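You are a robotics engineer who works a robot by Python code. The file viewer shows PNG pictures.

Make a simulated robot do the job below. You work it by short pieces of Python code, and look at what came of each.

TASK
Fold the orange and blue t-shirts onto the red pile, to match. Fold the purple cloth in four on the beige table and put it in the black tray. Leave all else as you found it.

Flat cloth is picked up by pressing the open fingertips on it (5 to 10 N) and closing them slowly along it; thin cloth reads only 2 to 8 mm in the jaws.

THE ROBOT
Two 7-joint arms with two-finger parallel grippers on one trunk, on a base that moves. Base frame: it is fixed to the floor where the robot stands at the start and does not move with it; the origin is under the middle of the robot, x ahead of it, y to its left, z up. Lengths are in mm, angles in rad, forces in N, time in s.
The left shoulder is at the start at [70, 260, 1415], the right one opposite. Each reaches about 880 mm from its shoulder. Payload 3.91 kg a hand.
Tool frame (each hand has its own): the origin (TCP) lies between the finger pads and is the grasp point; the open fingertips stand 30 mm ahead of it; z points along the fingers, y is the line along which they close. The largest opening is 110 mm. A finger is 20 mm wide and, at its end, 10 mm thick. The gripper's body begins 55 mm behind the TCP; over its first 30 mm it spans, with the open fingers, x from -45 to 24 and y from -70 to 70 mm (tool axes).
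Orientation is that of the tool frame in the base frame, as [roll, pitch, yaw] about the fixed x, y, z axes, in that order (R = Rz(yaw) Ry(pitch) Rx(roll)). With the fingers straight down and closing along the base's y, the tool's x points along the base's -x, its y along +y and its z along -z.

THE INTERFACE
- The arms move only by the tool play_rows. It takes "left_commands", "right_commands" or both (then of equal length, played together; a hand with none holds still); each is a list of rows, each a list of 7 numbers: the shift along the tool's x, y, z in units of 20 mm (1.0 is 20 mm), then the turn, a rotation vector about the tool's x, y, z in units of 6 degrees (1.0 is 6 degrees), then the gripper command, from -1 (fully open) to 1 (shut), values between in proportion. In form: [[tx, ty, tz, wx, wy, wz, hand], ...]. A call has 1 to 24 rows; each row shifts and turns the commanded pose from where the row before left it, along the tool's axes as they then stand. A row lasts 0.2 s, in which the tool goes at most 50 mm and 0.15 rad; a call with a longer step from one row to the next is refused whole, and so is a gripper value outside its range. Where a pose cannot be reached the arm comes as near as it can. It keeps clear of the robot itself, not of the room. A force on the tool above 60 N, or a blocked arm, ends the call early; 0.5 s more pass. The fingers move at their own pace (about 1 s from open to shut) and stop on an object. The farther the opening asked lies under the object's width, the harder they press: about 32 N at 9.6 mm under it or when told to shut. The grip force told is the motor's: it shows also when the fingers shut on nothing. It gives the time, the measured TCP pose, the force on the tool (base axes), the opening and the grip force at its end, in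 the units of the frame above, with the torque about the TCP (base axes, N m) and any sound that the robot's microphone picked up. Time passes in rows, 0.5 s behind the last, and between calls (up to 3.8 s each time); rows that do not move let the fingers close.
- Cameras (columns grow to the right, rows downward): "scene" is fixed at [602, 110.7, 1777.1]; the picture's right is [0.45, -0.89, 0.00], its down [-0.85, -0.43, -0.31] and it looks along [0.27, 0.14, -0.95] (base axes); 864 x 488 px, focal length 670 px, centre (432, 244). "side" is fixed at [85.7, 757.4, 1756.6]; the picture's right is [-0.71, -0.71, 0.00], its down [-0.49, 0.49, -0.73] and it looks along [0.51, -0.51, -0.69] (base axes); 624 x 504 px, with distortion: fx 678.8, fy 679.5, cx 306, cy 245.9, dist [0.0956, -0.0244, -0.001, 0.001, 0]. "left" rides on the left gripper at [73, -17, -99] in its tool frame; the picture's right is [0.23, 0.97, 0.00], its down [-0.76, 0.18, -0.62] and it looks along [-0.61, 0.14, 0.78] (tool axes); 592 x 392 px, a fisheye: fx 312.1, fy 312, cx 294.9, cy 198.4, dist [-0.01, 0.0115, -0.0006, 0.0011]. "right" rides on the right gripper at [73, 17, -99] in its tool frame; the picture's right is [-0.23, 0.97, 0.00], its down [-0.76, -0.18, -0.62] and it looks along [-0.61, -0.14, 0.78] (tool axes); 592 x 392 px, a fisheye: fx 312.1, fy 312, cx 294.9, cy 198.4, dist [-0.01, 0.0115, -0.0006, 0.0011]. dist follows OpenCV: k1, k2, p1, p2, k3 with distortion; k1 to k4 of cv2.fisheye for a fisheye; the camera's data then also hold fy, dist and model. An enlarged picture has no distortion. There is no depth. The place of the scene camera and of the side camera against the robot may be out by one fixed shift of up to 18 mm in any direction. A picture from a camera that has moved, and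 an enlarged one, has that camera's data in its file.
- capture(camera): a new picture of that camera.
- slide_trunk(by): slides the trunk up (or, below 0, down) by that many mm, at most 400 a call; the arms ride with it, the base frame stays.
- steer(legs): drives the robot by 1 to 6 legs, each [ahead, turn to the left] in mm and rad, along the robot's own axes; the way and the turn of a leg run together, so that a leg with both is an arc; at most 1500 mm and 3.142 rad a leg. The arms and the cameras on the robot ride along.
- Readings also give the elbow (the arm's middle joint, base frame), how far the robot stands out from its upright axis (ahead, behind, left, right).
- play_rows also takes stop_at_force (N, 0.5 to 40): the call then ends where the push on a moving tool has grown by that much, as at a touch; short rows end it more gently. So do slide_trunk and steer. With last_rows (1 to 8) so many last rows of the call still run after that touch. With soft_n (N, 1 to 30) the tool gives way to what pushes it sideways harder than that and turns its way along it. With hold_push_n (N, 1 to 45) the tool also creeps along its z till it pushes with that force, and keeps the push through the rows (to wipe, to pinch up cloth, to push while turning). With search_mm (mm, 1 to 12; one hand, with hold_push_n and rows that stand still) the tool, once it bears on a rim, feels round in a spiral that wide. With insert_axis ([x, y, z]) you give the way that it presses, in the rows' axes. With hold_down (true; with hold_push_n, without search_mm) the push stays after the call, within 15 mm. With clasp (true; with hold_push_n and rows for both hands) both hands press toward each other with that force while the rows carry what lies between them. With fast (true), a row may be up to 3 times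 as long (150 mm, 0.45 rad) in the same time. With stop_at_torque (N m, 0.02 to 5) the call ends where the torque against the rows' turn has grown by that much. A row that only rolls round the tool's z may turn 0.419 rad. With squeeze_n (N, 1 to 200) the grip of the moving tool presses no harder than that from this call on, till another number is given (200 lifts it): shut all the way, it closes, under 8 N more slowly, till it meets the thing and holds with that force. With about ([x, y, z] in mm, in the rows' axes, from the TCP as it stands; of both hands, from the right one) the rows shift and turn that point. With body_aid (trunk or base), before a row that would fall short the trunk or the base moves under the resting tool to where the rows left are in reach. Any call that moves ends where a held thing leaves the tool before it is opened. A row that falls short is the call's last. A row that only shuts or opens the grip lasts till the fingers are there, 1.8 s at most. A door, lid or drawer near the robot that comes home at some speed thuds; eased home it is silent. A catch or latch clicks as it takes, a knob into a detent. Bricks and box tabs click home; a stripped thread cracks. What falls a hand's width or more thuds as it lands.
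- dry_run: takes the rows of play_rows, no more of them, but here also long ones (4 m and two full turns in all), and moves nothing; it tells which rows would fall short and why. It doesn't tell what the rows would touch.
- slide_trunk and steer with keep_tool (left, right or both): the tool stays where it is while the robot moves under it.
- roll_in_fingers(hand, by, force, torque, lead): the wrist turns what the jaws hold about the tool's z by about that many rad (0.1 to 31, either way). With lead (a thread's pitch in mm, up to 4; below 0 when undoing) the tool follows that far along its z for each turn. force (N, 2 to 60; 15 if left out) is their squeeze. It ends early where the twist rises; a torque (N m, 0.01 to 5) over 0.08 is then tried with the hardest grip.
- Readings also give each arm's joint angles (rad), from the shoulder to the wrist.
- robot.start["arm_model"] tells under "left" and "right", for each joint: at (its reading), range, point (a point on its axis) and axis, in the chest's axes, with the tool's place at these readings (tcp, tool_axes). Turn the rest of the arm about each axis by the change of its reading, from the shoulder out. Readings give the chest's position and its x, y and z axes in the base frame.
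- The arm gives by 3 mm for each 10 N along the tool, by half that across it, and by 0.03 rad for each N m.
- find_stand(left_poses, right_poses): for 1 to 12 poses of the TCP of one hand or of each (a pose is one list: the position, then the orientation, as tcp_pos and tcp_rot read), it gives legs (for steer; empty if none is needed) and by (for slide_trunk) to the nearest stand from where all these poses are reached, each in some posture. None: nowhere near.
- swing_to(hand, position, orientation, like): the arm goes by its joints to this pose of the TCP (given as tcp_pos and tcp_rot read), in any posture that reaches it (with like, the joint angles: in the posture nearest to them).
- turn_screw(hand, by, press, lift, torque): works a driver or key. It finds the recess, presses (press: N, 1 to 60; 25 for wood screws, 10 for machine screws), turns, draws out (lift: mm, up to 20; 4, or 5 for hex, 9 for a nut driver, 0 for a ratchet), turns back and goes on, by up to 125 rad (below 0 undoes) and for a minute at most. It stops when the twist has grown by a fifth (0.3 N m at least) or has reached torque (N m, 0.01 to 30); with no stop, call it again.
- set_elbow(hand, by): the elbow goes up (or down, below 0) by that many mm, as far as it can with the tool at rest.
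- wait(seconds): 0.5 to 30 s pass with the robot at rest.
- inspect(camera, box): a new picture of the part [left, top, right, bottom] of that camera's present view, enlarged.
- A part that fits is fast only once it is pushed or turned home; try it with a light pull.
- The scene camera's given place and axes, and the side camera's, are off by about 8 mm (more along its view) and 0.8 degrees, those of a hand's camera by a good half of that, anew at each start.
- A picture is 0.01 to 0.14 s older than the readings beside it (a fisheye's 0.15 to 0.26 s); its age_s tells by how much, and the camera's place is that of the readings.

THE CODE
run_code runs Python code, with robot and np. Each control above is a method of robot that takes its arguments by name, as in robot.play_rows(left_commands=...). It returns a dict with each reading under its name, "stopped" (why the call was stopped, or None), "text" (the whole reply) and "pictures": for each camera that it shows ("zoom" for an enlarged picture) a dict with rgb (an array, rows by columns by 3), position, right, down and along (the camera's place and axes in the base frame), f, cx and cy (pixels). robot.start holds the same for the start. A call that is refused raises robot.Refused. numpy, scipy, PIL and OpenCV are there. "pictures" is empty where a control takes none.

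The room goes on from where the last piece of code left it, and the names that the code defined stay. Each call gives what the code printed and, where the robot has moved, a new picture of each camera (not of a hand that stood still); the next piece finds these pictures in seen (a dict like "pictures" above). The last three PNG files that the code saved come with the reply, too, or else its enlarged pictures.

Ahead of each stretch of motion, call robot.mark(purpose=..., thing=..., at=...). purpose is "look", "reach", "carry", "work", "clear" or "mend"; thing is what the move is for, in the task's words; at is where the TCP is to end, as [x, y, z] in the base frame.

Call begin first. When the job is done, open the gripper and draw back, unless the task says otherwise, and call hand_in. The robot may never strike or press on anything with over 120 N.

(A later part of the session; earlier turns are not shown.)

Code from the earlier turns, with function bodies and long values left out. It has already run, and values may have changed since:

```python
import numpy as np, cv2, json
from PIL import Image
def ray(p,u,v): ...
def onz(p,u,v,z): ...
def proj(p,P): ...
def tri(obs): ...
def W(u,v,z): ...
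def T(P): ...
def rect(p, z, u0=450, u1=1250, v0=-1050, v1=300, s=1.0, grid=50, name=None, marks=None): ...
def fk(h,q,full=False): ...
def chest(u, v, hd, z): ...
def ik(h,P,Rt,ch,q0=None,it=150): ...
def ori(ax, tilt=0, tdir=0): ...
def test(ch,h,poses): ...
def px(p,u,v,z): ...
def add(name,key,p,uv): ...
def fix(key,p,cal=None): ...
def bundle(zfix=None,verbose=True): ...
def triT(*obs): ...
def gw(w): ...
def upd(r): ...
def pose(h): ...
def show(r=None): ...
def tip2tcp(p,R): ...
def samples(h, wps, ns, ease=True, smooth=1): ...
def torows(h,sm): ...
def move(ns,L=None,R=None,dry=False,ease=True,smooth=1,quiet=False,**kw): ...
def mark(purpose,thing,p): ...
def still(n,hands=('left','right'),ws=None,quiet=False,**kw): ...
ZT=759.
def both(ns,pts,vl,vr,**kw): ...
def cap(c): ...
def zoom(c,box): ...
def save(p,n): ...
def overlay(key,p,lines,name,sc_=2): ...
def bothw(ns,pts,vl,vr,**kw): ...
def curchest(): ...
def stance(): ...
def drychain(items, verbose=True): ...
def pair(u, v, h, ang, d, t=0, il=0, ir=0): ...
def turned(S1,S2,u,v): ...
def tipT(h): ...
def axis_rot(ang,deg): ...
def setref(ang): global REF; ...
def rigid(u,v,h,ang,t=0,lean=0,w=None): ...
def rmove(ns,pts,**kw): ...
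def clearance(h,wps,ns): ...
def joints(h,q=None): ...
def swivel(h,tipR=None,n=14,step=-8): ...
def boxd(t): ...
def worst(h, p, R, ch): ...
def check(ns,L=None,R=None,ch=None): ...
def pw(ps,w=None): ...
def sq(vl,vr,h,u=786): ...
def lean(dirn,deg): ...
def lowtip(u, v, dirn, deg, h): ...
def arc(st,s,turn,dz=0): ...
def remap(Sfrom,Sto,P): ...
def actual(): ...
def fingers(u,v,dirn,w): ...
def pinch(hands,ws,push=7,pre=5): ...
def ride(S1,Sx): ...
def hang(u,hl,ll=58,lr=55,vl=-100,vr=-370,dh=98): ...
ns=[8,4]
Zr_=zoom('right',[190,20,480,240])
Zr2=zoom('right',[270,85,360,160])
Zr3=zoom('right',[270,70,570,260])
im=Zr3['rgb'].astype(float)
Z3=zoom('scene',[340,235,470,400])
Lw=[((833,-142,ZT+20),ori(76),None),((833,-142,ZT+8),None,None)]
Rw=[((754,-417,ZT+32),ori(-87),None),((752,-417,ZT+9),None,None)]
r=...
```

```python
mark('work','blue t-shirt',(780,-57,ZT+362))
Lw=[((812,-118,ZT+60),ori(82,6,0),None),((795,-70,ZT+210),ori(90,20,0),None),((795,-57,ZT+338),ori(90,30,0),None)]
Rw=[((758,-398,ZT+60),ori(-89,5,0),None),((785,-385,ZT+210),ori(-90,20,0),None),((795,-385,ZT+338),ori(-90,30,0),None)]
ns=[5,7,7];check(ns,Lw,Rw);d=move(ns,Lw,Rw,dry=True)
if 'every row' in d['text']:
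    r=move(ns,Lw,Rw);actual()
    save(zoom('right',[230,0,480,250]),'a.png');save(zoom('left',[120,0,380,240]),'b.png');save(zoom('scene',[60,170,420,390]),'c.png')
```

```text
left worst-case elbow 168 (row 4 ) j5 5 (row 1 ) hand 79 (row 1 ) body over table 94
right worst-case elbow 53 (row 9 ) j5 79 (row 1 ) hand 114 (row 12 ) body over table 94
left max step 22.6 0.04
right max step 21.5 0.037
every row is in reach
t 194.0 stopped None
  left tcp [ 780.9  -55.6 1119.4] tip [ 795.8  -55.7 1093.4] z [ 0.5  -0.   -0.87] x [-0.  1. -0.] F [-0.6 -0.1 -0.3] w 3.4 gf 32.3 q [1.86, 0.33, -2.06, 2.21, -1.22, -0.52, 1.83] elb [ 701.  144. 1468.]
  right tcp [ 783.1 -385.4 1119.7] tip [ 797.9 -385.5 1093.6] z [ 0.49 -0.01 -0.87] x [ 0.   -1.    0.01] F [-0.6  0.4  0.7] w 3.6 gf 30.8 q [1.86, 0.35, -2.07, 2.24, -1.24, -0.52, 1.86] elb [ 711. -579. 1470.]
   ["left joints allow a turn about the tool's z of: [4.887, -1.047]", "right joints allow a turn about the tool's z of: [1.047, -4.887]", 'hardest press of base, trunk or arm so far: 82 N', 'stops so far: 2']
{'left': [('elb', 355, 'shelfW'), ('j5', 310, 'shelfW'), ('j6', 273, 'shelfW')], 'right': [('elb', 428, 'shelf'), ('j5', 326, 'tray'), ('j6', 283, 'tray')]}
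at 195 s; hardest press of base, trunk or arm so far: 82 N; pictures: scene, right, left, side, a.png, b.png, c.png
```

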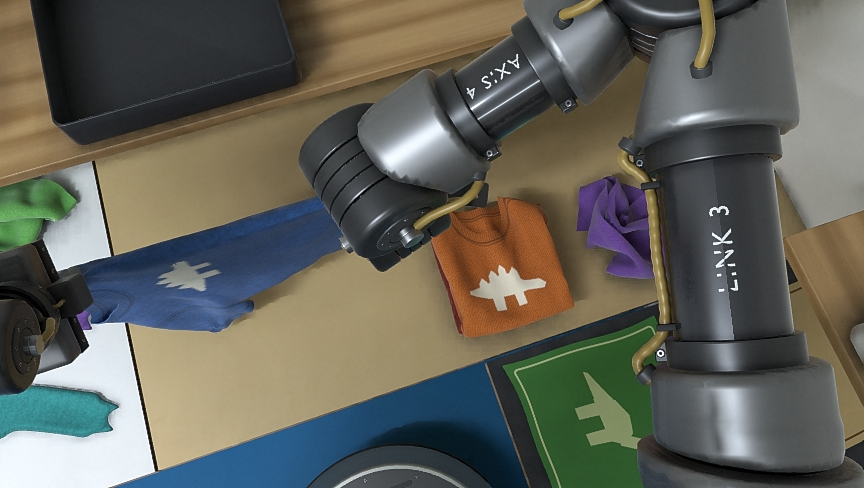

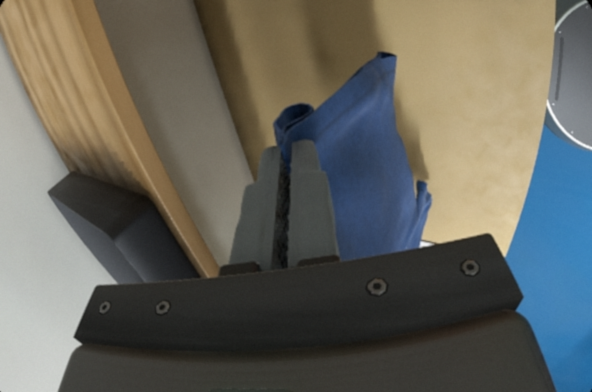

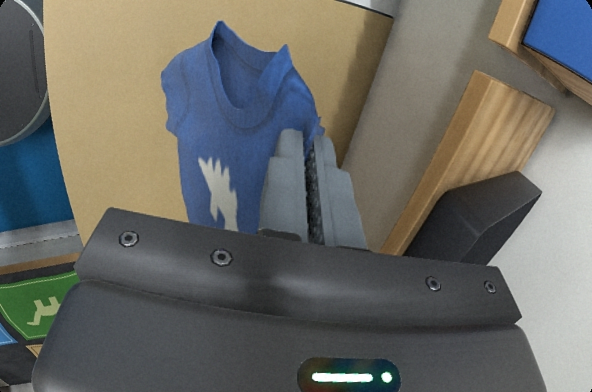

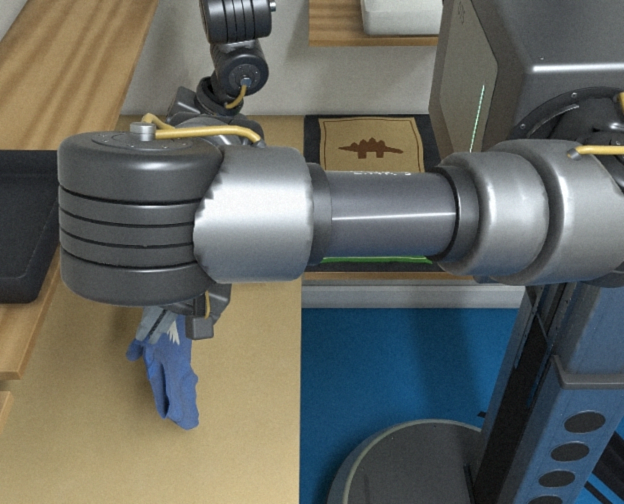

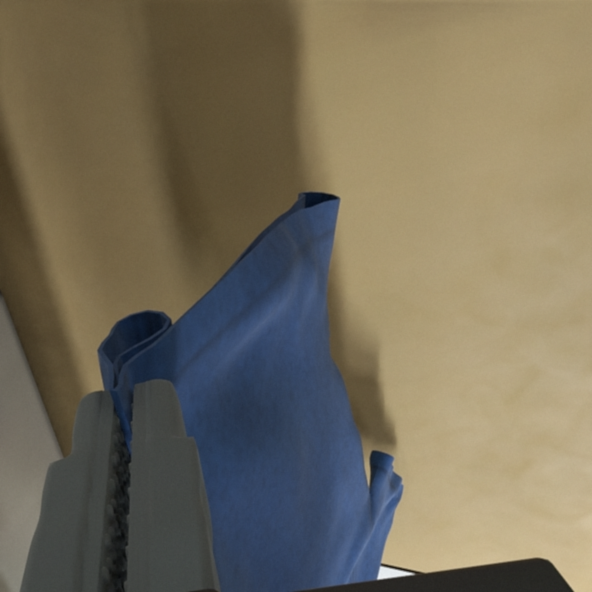

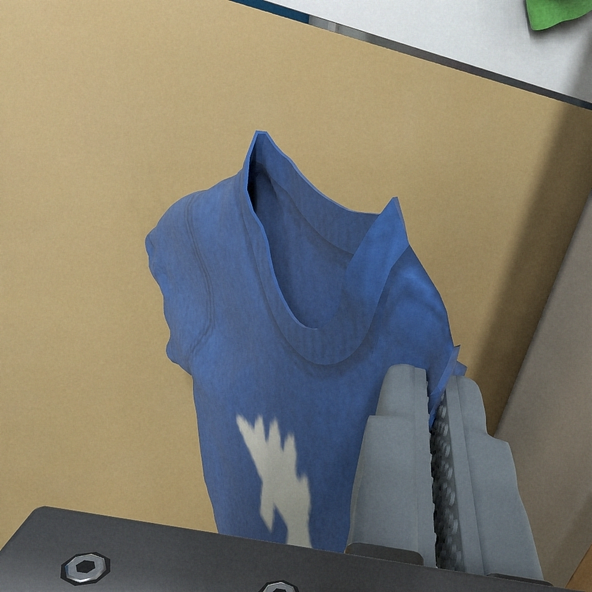

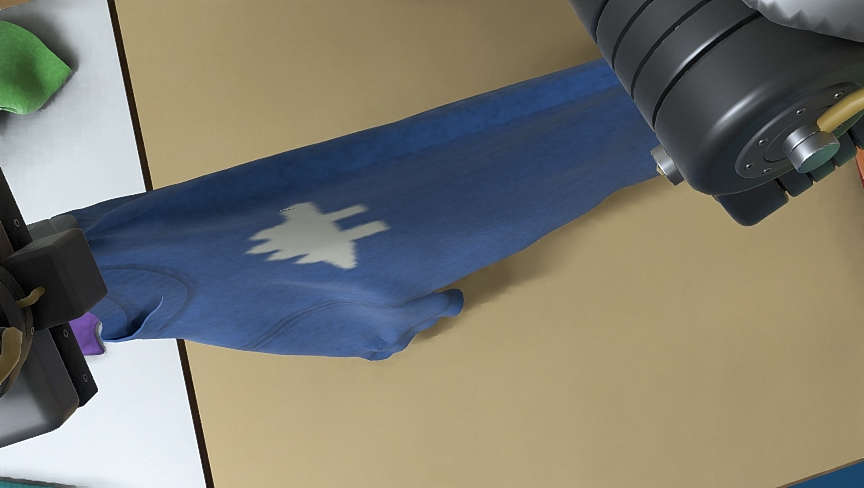

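```python
def bw(pts,vl=-57,vr=-385):
    return [((u,vl,ZT+h),ori(90,t,0),None) for u,h,t in pts],[((u,vr,ZT+h),ori(-90,t,0),None) for u,h,t in pts]
Lw,Rw=bw([(868,332,34),(800,288,32),(715,215,27),(648,138,20)]);ns=[5,5,6,7]
check(ns,Lw,Rw);d=move(ns,Lw,Rw,dry=True)
for h,w in(('left',Lw),('right',Rw)): print(h,min(round(boxd(T(p-190*R[:,2]))[0]) for p,R,g in samples(h,w,ns)))
```

```text
left worst-case elbow 173 (row 23 ) j5 126 (row 5 ) hand 79 (row 5 ) body over table 194
right worst-case elbow 24 (row 22 ) j5 169 (row 5 ) hand 79 (row 5 ) body over table 194
left max step 18.2 0.019
right max step 18.2 0.019
every row is in reach
left 223
right 233
at 195 s; hardest press of base, trunk or arm so far: 82 N; pictures: scene, side
```

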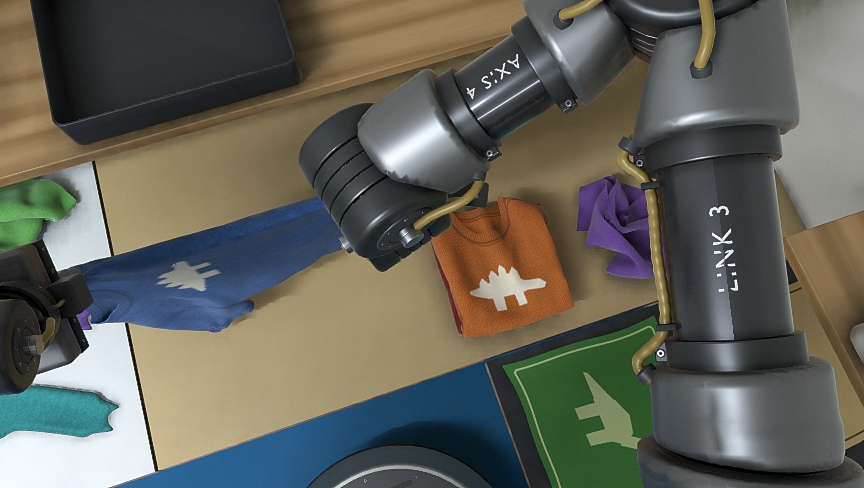

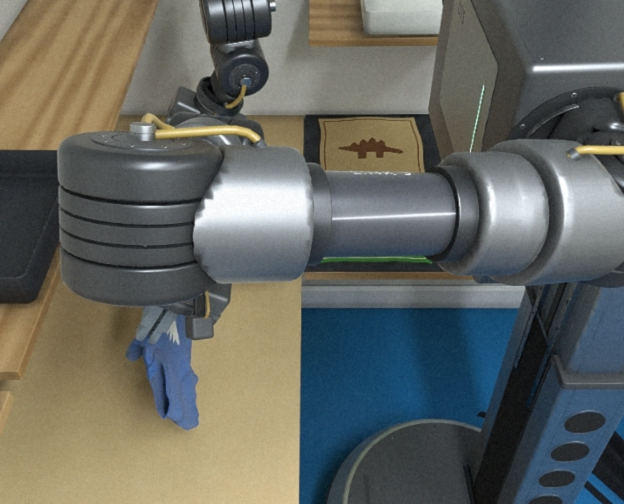

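```python
mark('work','blue t-shirt',(638,-57,ZT+166))
r=move(ns,Lw,Rw);actual()
Za=zoom('scene',[120,220,460,460])
rect(fix('scene',Za),ZT+3,u0=580,u1=900,v0=-460,v1=30,s=2.2,grid=20,name='a.png')
rect(fix('left',cap('left')),ZT+3,u0=580,u1=900,v0=-460,v1=30,s=2.2,grid=20,name='b.png')
rect(fix('right',cap('right')),ZT+3,u0=580,u1=900,v0=-460,v1=30,s=2.2,grid=20,name='c.png');
```

```text
t 199.7 stopped None
  left tcp [637.7 -57.5 925.8] tip [648.  -57.5 897.6] z [ 0.34 -0.   -0.94] x [0. 1. 0.] F [-0.4 -0.4  0. ] w 3.4 gf 32.1 q [1.37, 0.18, -2.28, 2.2, -1.22, -0.9, 2.04] elb [ 711.   91. 1284.]
  right tcp [ 637.5 -384.2  925.2] tip [ 647.8 -383.9  897. ] z [ 0.34  0.01 -0.94] x [-0.   -1.   -0.01] F [-0.5  0.1  1.1] w 3.4 gf 30.6 q [1.36, 0.2, -2.3, 2.22, -1.24, -0.93, 2.1] elb [ 721. -524. 1281.]
   ["left joints allow a turn about the tool's z of: [5.061, -0.873]", "right joints allow a turn about the tool's z of: [0.873, -5.061]", 'hardest press of base, trunk or arm so far: 82 N', 'stops so far: 2']
{'left': [('elb', 239, 'shelfW'), ('j5', 331, 'tray'), ('j6', 362, 'shelf')], 'right': [('elb', 278, 'shelf'), ('j5', 331, 'tray'), ('j6', 363, 'shelf')]}
at 201 s; hardest press of base, trunk or arm so far: 82 N; pictures: scene, right, left, side, a.png, b.png, c.png
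```

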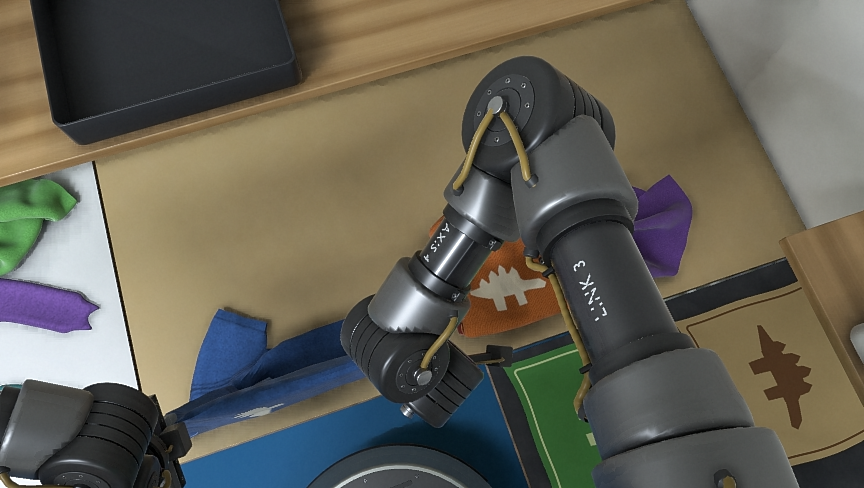

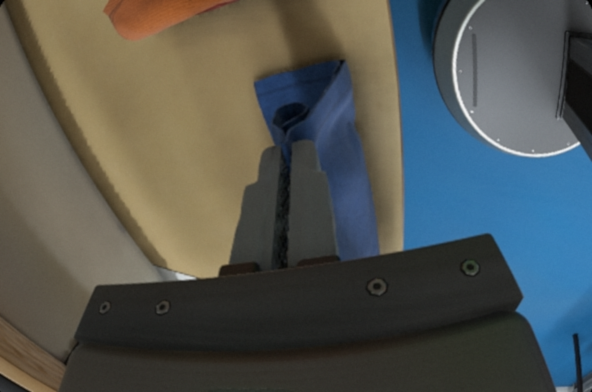

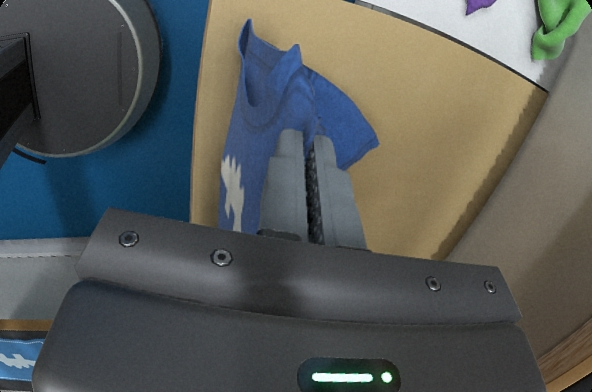

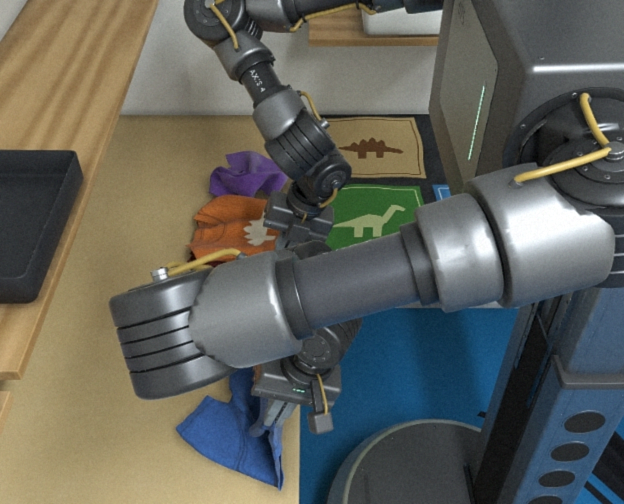

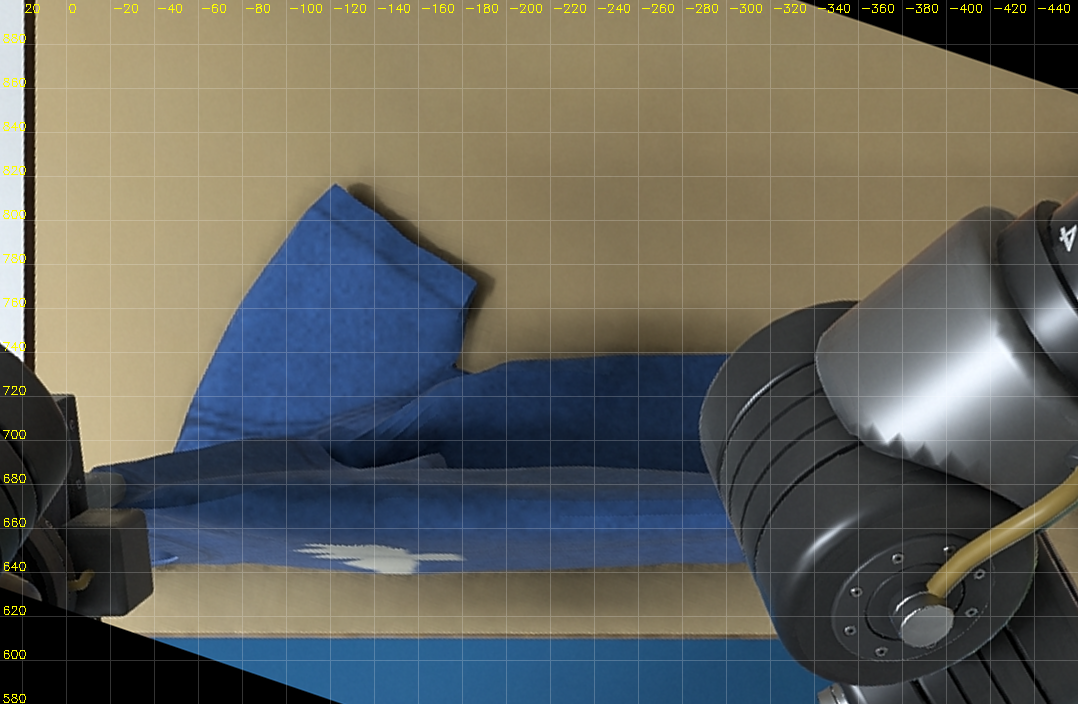

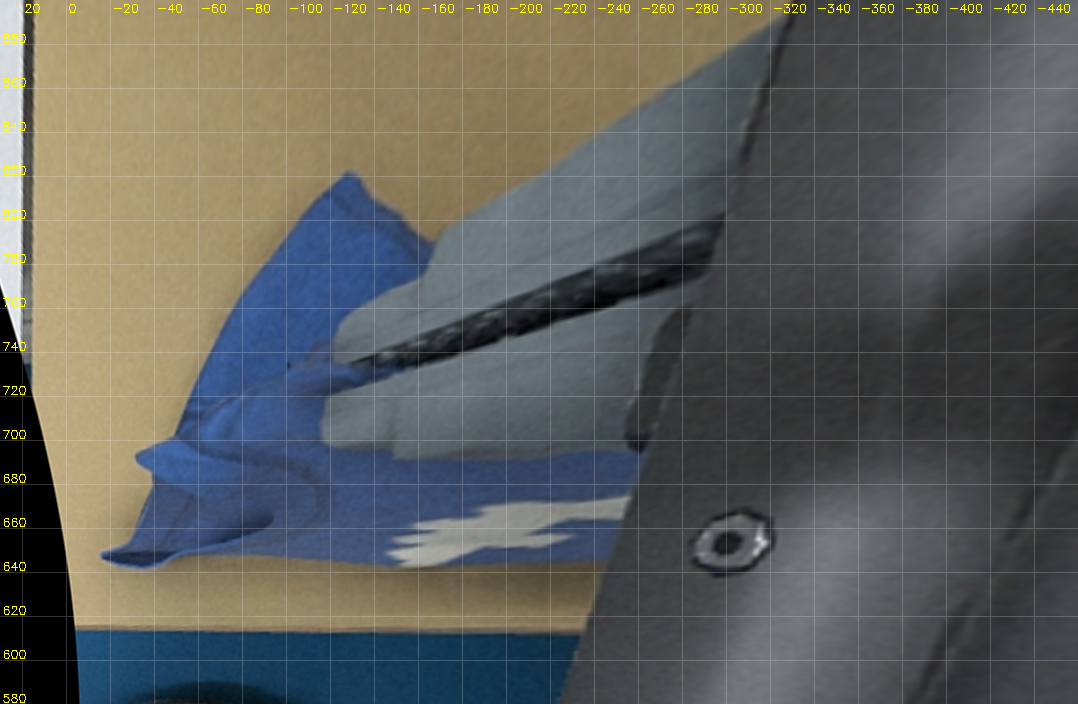

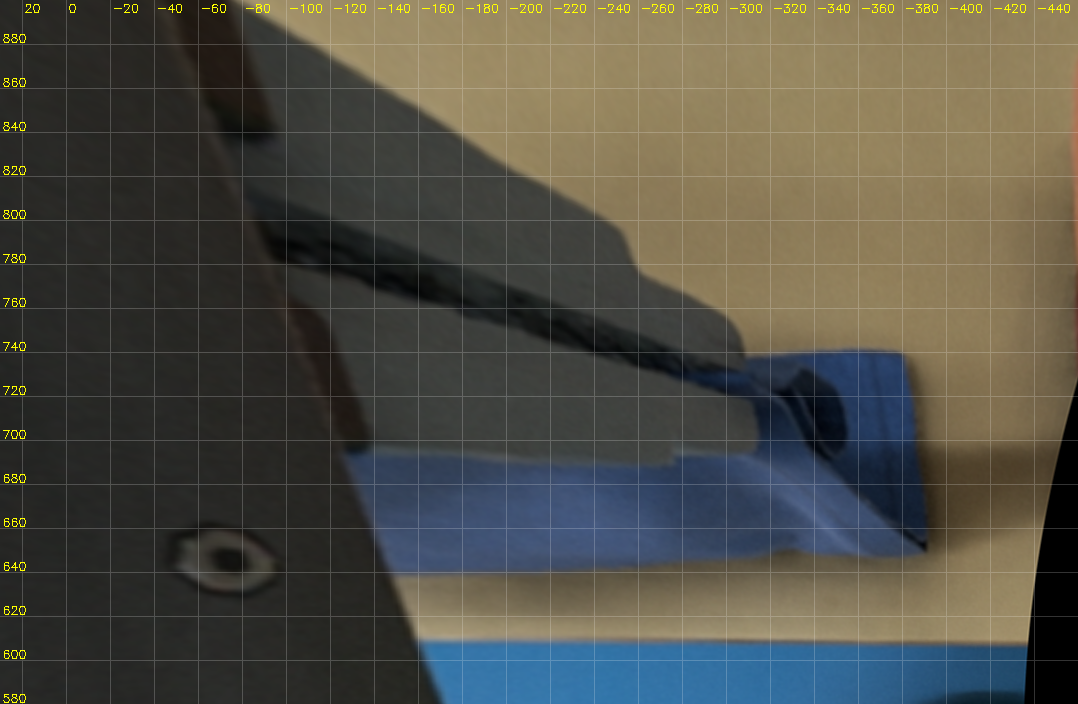

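```python
Lw=[((u,-57,ZT+h),ori(90,t,0),None) for u,h,t in[(700,119,14),(760,63,7),(808,12,0)]]
Rw=[((u,-385,ZT+h),ori(-90,t,0),None) for u,h,t in[(703,120,14),(766,64,7),(816,12,0)]]
ns=[5,5,5];check(ns,Lw,Rw);d=move(ns,Lw,Rw,dry=True)
for h,w in(('left',Lw),('right',Rw)): print(h,min(round(boxd(T(p-190*R[:,2]))[0]) for p,R,g in samples(h,w,ns)))
if 'every row' in d['text']:
    mark('work','blue t-shirt',(808,-57,ZT+42))
    r=move(ns,Lw,Rw);actual()
    Za=zoom('scene',[120,220,460,460])
    rect(fix('scene',Za),ZT+8,u0=600,u1=900,v0=-460,v1=30,s=2.2,grid=20,name='a.png')
    save(zoom('right',[220,40,500,260]),'b.png');save(zoom('left',[100,30,380,250]),'c.png')
```

```text
left worst-case elbow 166 (row 12 ) j5 21 (row 15 ) hand 93 (row 15 ) body over table 97
right worst-case elbow 24 (row 1 ) j5 14 (row 15 ) hand 87 (row 15 ) body over table 97
left max step 16.9 0.028
right max step 17.3 0.028
every row is in reach
left 158
right 152
t 204.4 stopped None
  left tcp [807.5 -55.9 801.5] tip [807.6 -55.9 771.5] z [ 0.  0. -1.] x [-0.  1.  0.] F [-0.6 -0.8  1.3] w 3.4 gf 32.4 q [1.18, 0.15, -2.12, 1.04, -0.86, -0.05, 0.96] elb [ 690.   78. 1221.]
  right tcp [ 815.4 -384.9  801.1] tip [ 815.5 -385.1  771.1] z [ 0.   -0.01 -1.  ] x [ 0.   -1.    0.01] F [-0.4  0.4  1.2] w 3.4 gf 30.7 q [1.19, 0.18, -2.12, 1.05, -0.86, -0.05, 0.97] elb [ 701. -517. 1222.]
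   ["left joints allow a turn about the tool's z of: [4.189, -4.887]", "right joints allow a turn about the tool's z of: [5.061, -4.189]", 'hardest press of base, trunk or arm so far: 82 N', 'stops so far: 2']
{'left': [('elb', 246, 'shelfW'), ('j5', 126, 'shelf'), ('j6', 159, 'shelf')], 'right': [('elb', 263, 'shelf'), ('j5', 118, 'shelf'), ('j6', 152, 'shelf')]}
at 204 s; hardest press of base, trunk or arm so far: 82 N; pictures: scene, right, left, side, a.png, b.png, c.png
```

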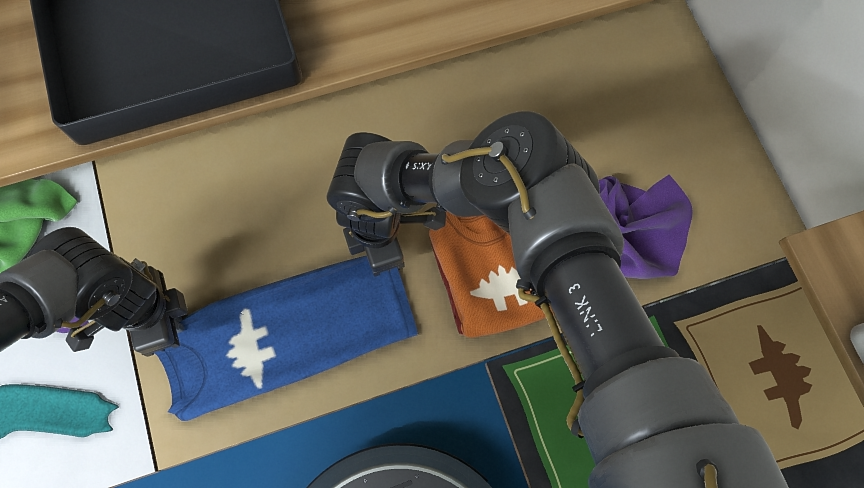

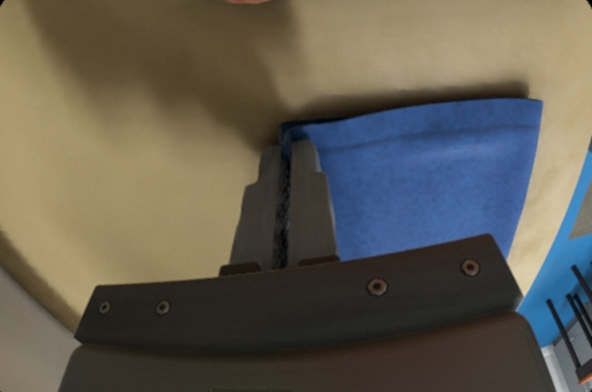

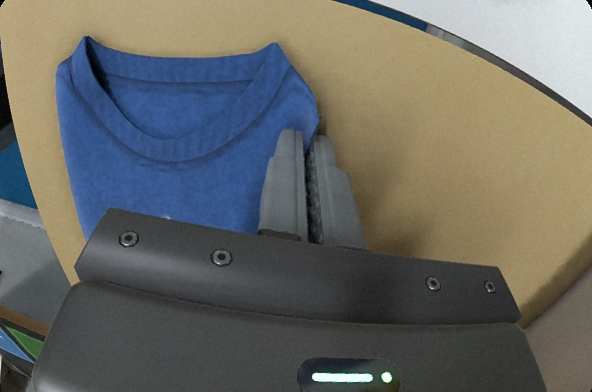

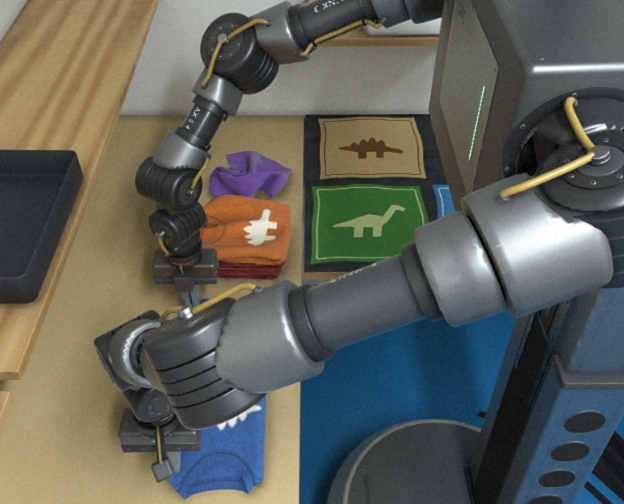

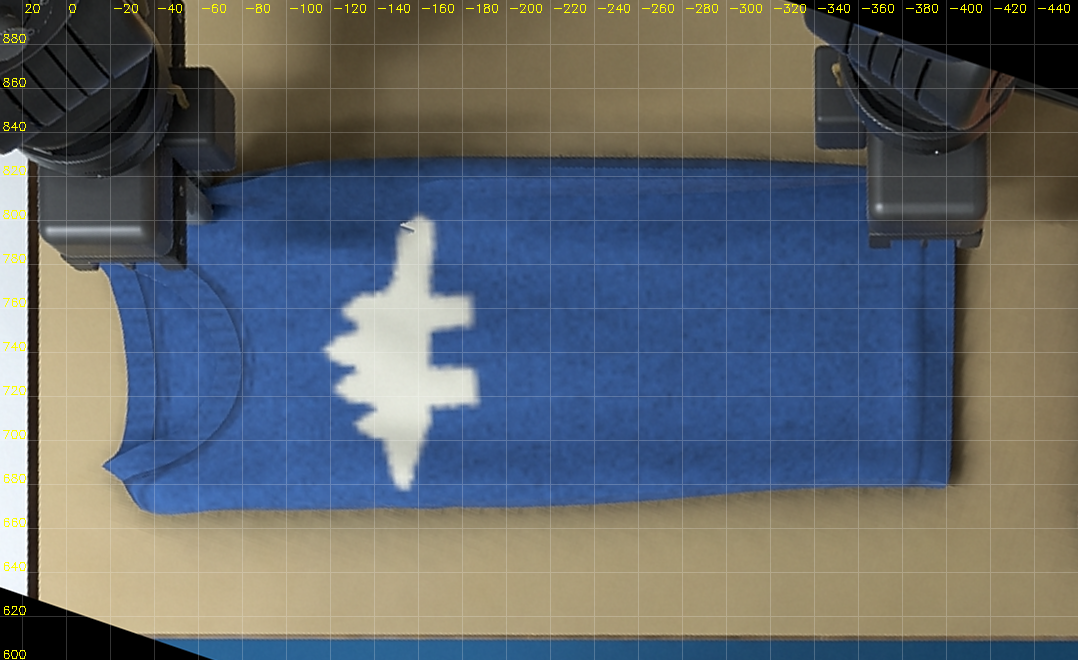

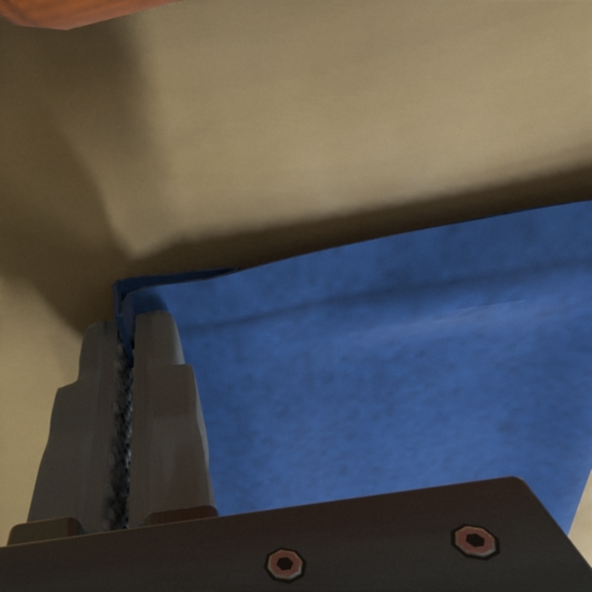

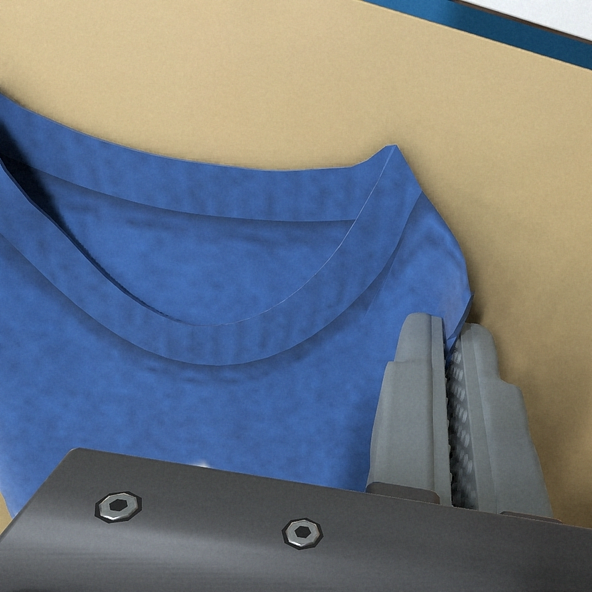

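```python
mark('clear','blue t-shirt',(800,-57,ZT+100))
Lw=[((815,-57,ZT+11),None,None),((815,-57,ZT+11),None,26),((820,-57,ZT+40),ori(90,3,0),30),((790,-75,ZT+72),ori(100,8,0),40)]
Rw=[((826,-385,ZT+11),None,None),((826,-385,ZT+11),None,26),((830,-385,ZT+38),ori(-90,5,0),30),((800,-370,ZT+72),ori(-80,8,0),40)]
ns=[2,1,3,4];check(ns,Lw,Rw)
for h,w in(('left',Lw),('right',Rw)): print(h,min(round(boxd(T(p-190*R[:,2]))[0]) for p,R,g in samples(h,w,ns)))
d=move(ns,Lw,Rw,dry=True,smooth=0)
if 'every row' in d['text']:
    r=move(ns,Lw,Rw,smooth=0);actual()
    Za=zoom('scene',[120,220,460,460])
    rect(fix('scene',Za),ZT+8,u0=600,u1=900,v0=-460,v1=30,s=2.2,grid=20,name='a.png')
    save(zoom('right',[150,20,500,280]),'b.png');save(zoom('left',[100,20,420,260]),'c.png')
```

```text
left worst-case elbow 166 (row 1 ) j5 15 (row 3 ) hand 80 (row 6 ) body over table 96
right worst-case elbow 96 (row 10 ) j5 5 (row 3 ) hand 77 (row 5 ) body over table 96
left 145
right 142
left max step 14.8 0.059
right max step 14.8 0.055
every row is in reach
t 212.0 stopped None
  left tcp [786.9 -75.  859.7] tip [791.  -74.9 830. ] z [ 0.14  0.   -0.99] x [-0.17  0.98 -0.02] F [-0.4  0.4  0.6] w 43.5 gf 0.1 q [1.27, 0.25, -2.05, 1.44, -0.93, -0.35, 1.34] elb [ 698.  114. 1255.]
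  right tcp [ 796.3 -369.6  860.8] tip [ 800.4 -369.5  831.1] z [ 0.14  0.   -0.99] x [ 0.17 -0.99  0.02] F [-0.4 -0.1  0.9] w 40.3 gf 0.1 q [1.32, 0.27, -2.14, 1.46, -0.86, -0.3, 1.04] elb [ 713. -549. 1271.]
   ["left joints allow a turn about the tool's z of: [4.538, -2.094]", "right joints allow a turn about the tool's z of: [2.269, -4.189]", 'hardest press of base, trunk or arm so far: 82 N', 'stops so far: 2']
{'left': [('elb', 243, 'shelfW'), ('j5', 162, 'shelf'), ('j6', 179, 'shelf')], 'right': [('elb', 277, 'shelf'), ('j5', 155, 'shelf'), ('j6', 169, 'shelf')]}
at 212 s; hardest press of base, trunk or arm so far: 82 N; pictures: scene, right, left, side, a.png, b.png, c.png
```

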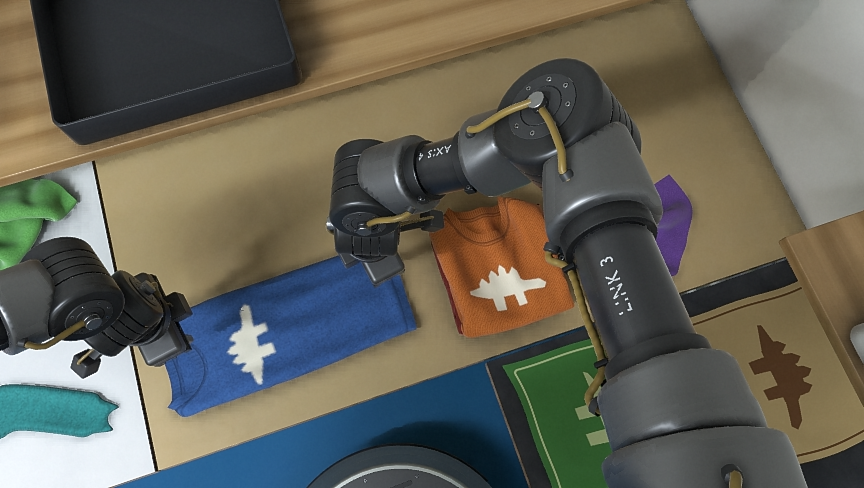

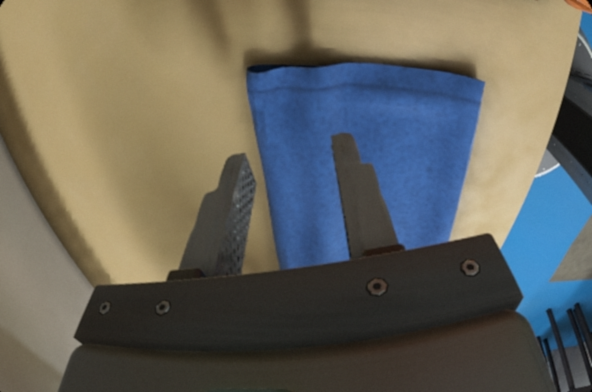

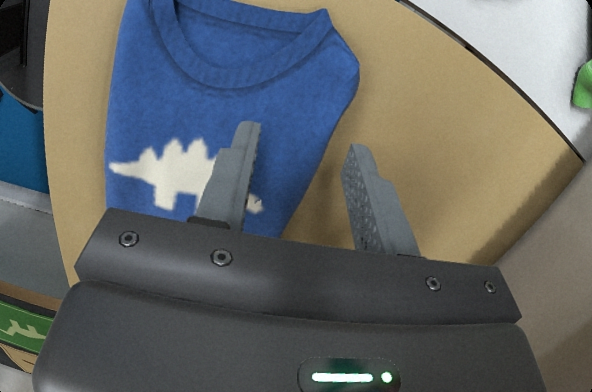

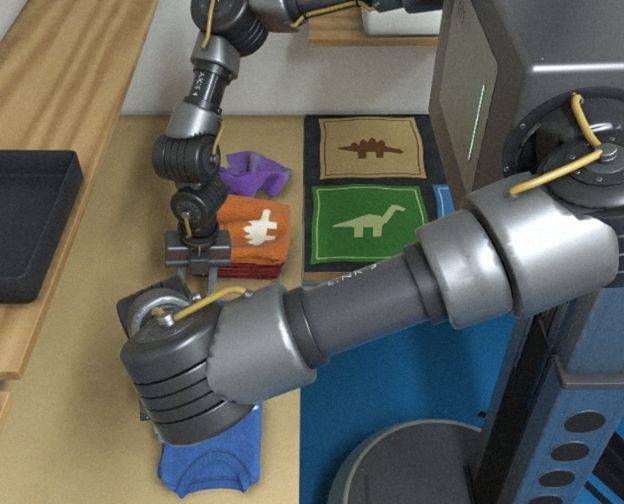

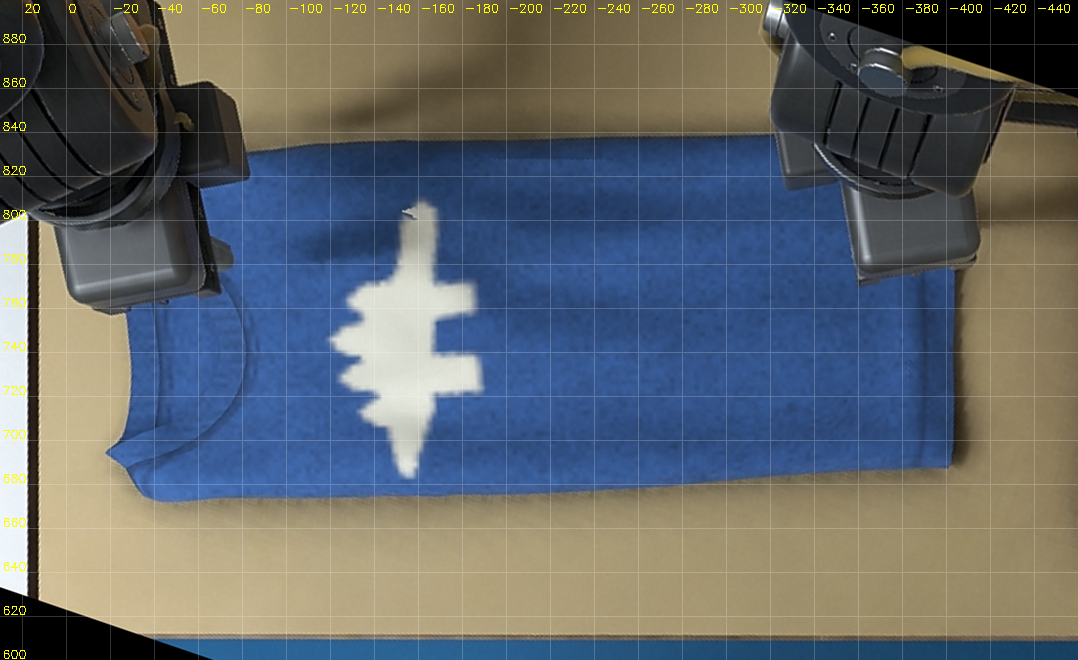

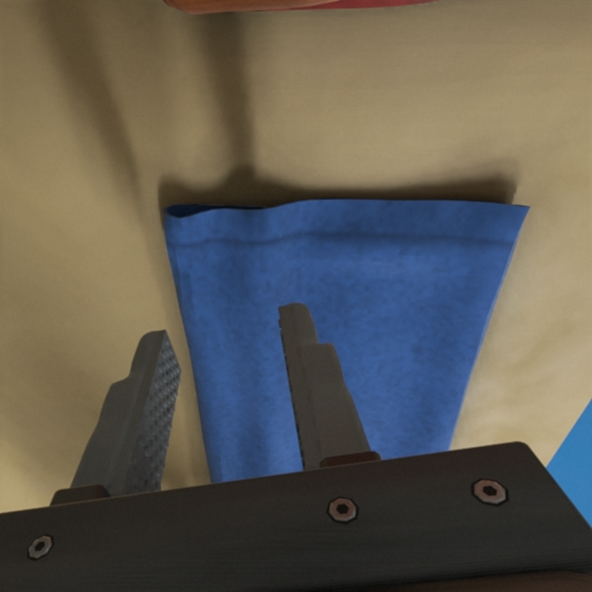

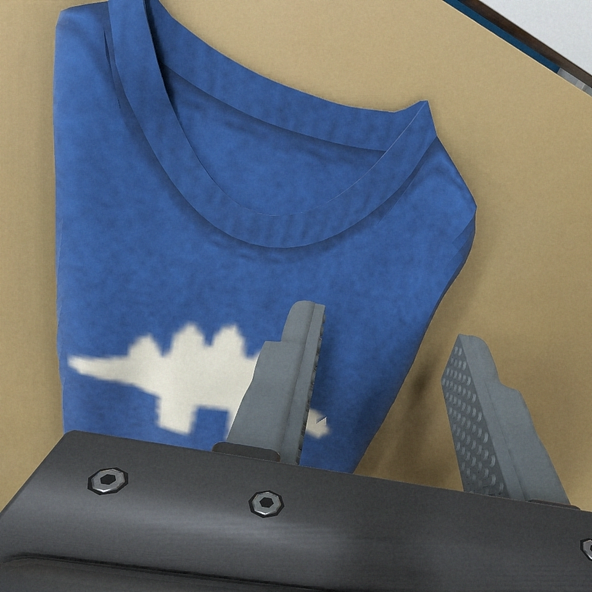

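```python
S1=stance();print([float(x) for x in S1])
for dz in(0,46):
 for h2 in(-30,-35):
  S1b=(S1[0],S1[1],S1[2],S1[3]+dz);S2=(S1[0],S1[1],h2,S1[3]+dz);aa=-90+S1[2]-h2
  ps=[(S1,((735,-150,ZT+60),ori(150,16,0)),((815,-280,ZT+55),ori(-35,4,0))),(S1,*pair(758,-217,30,2,124,0,20)),(S1,*pair(758,-217,8,2,124,0,20)),
      (S1b,*pair(758,-215,110,-15,124,6,20)),(S1b,*pair(760,-210,200,-40,124,16,20)),(S1b,*pair(770,-210,275,aa,124,26,20)),
      (S2,*pair(790,-535,280,-90,124,32,20)),(S2,*pair(875,-545,265,-90,124,36,20)),(S2,*pair(875,-545,206,-90,124,36,20)),(S2,*pair(745,-545,145,-90,124,36,20)),(S2,*pair(650,-545,82,-90,124,42,20)),(S2,*pair(615,-545,90,-90,124,42,20))]
  print(dz,h2,drychain(ps,False)['text'][:250],[worst('right',tip2tcp(*p[2]),p[2][1],chest(*p[0]))[0] for p in ps],[worst('left',tip2tcp(*p[1]),p[1][1],chest(*p[0]))[0] for p in ps])
```

```text
[281.7, -221.0, 1.0, 1378.7]
0 -30 every row is in reach [190, 189, 195, 192, 145, 123, -2, 31, 35, -25, -42, -49] [166, 183, 191, 166, 168, 178, 79, 76, 77, 98, 161, 176]
0 -35 left hand would fall short: row 12 (row 12: the arm would meet the robot's body; short by 28.0 mm and 0.0 rad; another posture of the arm reaches the last pose; with body_aid the robot looks for a place from which the rows are in reach) [190, 189, 195, 192, 145, 122, 12, 51, 58, -11, -32, -41] [166, 183, 191, 166, 168, 174, 63, 60, 60, 81, 146, 162]
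46 -30 every row is in reach [190, 189, 195, 208, 156, 129, 17, 55, 62, 1, -19, -27] [166, 183, 191, 182, 183, 191, 98, 98, 99, 121, 185, 199]
46 -35 every row is in reach [190, 189, 195, 208, 156, 129, 32, 77, 86, 15, -8, -18] [166, 183, 191, 182, 183, 188, 82, 81, 82, 103, 169, 184]
at 212 s; hardest press of base, trunk or arm so far: 82 N; pictures: scene, side
```

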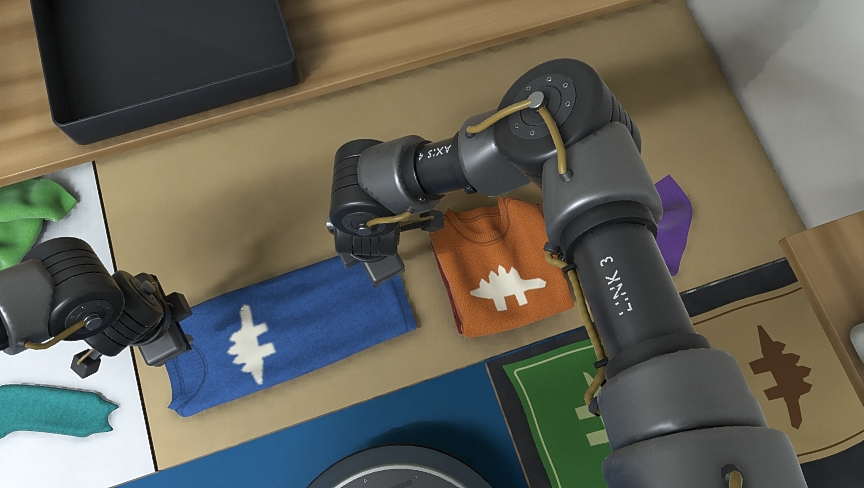

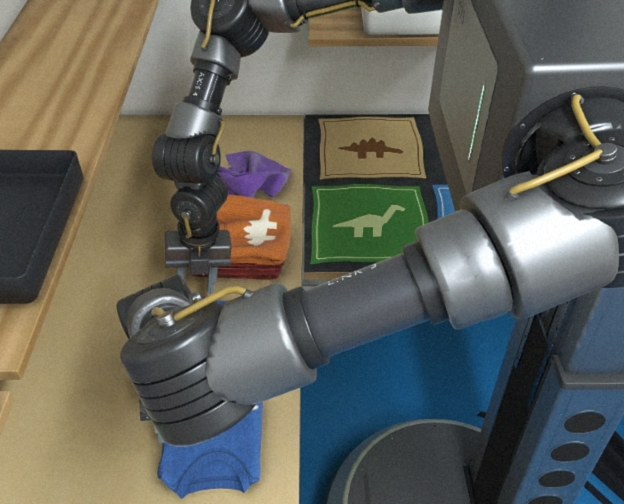

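```python
mark('reach','blue t-shirt',(819,-215,ZT+34))
Lp,Rp=pair(757,-217,26,2,124,0,20,0)
Lw=[((730,-160,ZT+60),ori(150,16,0),52),(Lp[0],Lp[1],52),((694,-219,ZT+14),None,None)]
Rw=[((812,-275,ZT+52),ori(-32,4,0),52),(Rp[0],Rp[1],52),((819,-215,ZT+11),None,None)]
ns=[9,6,2];check(ns,Lw,Rw);d=move(ns,Lw,Rw,dry=True)
for h,w in(('left',Lw),('right',Rw)): print(h,min(round(boxd(T(p-190*R[:,2]))[0]) for p,R,g in samples(h,w,ns)))
if 'every row' in d['text']:
    r=move(ns,Lw,Rw);actual()
    if not r['stopped']:
        r=pinch(('left','right'),[43,34,25,16,8],push=8,pre=6);actual()
        save(zoom('right',[170,40,410,260]),'a.png');save(zoom('left',[180,40,420,260]),'b.png')
```

```text
left worst-case elbow 166 (row 5 ) j5 77 (row 1 ) hand 119 (row 1 ) body over table 75
right worst-case elbow 101 (row 1 ) j5 7 (row 15 ) hand 77 (row 14 ) body over table 96
left max step 13.1 0.106
right max step 11.8 0.102
every row is in reach
left 184
right 142
t 215.9 stopped None
  left tcp [ 682.6 -218.6  801.2] tip [ 692.8 -218.2  773. ] z [ 0.34  0.01 -0.94] x [-0.94 -0.03 -0.34] F [ 0.4 -0.1  0. ] w 52.5 gf 0.0 q [0.77, 0.04, -1.63, 1.38, -1.05, -1.09, 2.64] elb [ 609.   30. 1104.]
  right tcp [ 818.1 -215.   799.6] tip [ 817.9 -215.   769.6] z [-0.  0. -1.] x [ 1.    0.04 -0.  ] F [-0.4 -0.4  1.6] w 52.5 gf 0.1 q [1.09, -0.33, -2.33, 0.46, -0.88, 0.27, -0.53] elb [ 655. -332. 1198.]
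   ["left joints allow a turn about the tool's z of: [6.283, -2.967]", "right joints allow a turn about the tool's z of: [0.349, -2.618]", 'hardest press of base, trunk or arm so far: 82 N', 'stops so far: 2']
{'left': [('elb', 327, 'shelfW'), ('j5', 279, 'shelf'), ('j6', 334, 'shelf')], 'right': [('elb', 286, 'tray'), ('j5', 136, 'shelf'), ('j6', 150, 'shelf')]}
t 224.8 stopped None
  left tcp [ 685.9 -219.1  794.8] tip [ 696.1 -218.8  766.6] z [ 0.34  0.01 -0.94] x [-0.94 -0.02 -0.34] F [-0.8 -0.6  8.8] w 8.8 gf 3.4 q [0.77, 0.04, -1.65, 1.35, -1.0, -1.07, 2.6] elb [ 609.   30. 1104.]
  right tcp [ 818.5 -214.5  794.3] tip [ 818.4 -214.6  764.3] z [-0. -0. -1.] x [ 1.    0.04 -0.  ] F [0.1 0.5 6.2] w 5.2 gf 32.3 q [1.05, -0.38, -2.41, 0.33, -0.87, 0.35, -0.54] elb [ 640. -316. 1187.]
   ["left joints allow a turn about the tool's z of: [6.283, -2.793]", "right joints allow a turn about the tool's z of: [0.0, -2.618]", 'hardest press of base, trunk or arm so far: 82 N', 'stops so far: 2']
{'left': [('elb', 327, 'shelfW'), ('j5', 279, 'shelf'), ('j6', 334, 'shelf')], 'right': [('elb', 301, 'tray'), ('j5', 143, 'shelf'), ('j6', 155, 'shelf')]}
at 225 s; hardest press of base, trunk or arm so far: 82 N; pictures: scene, right, left, side, a.png, b.png
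```

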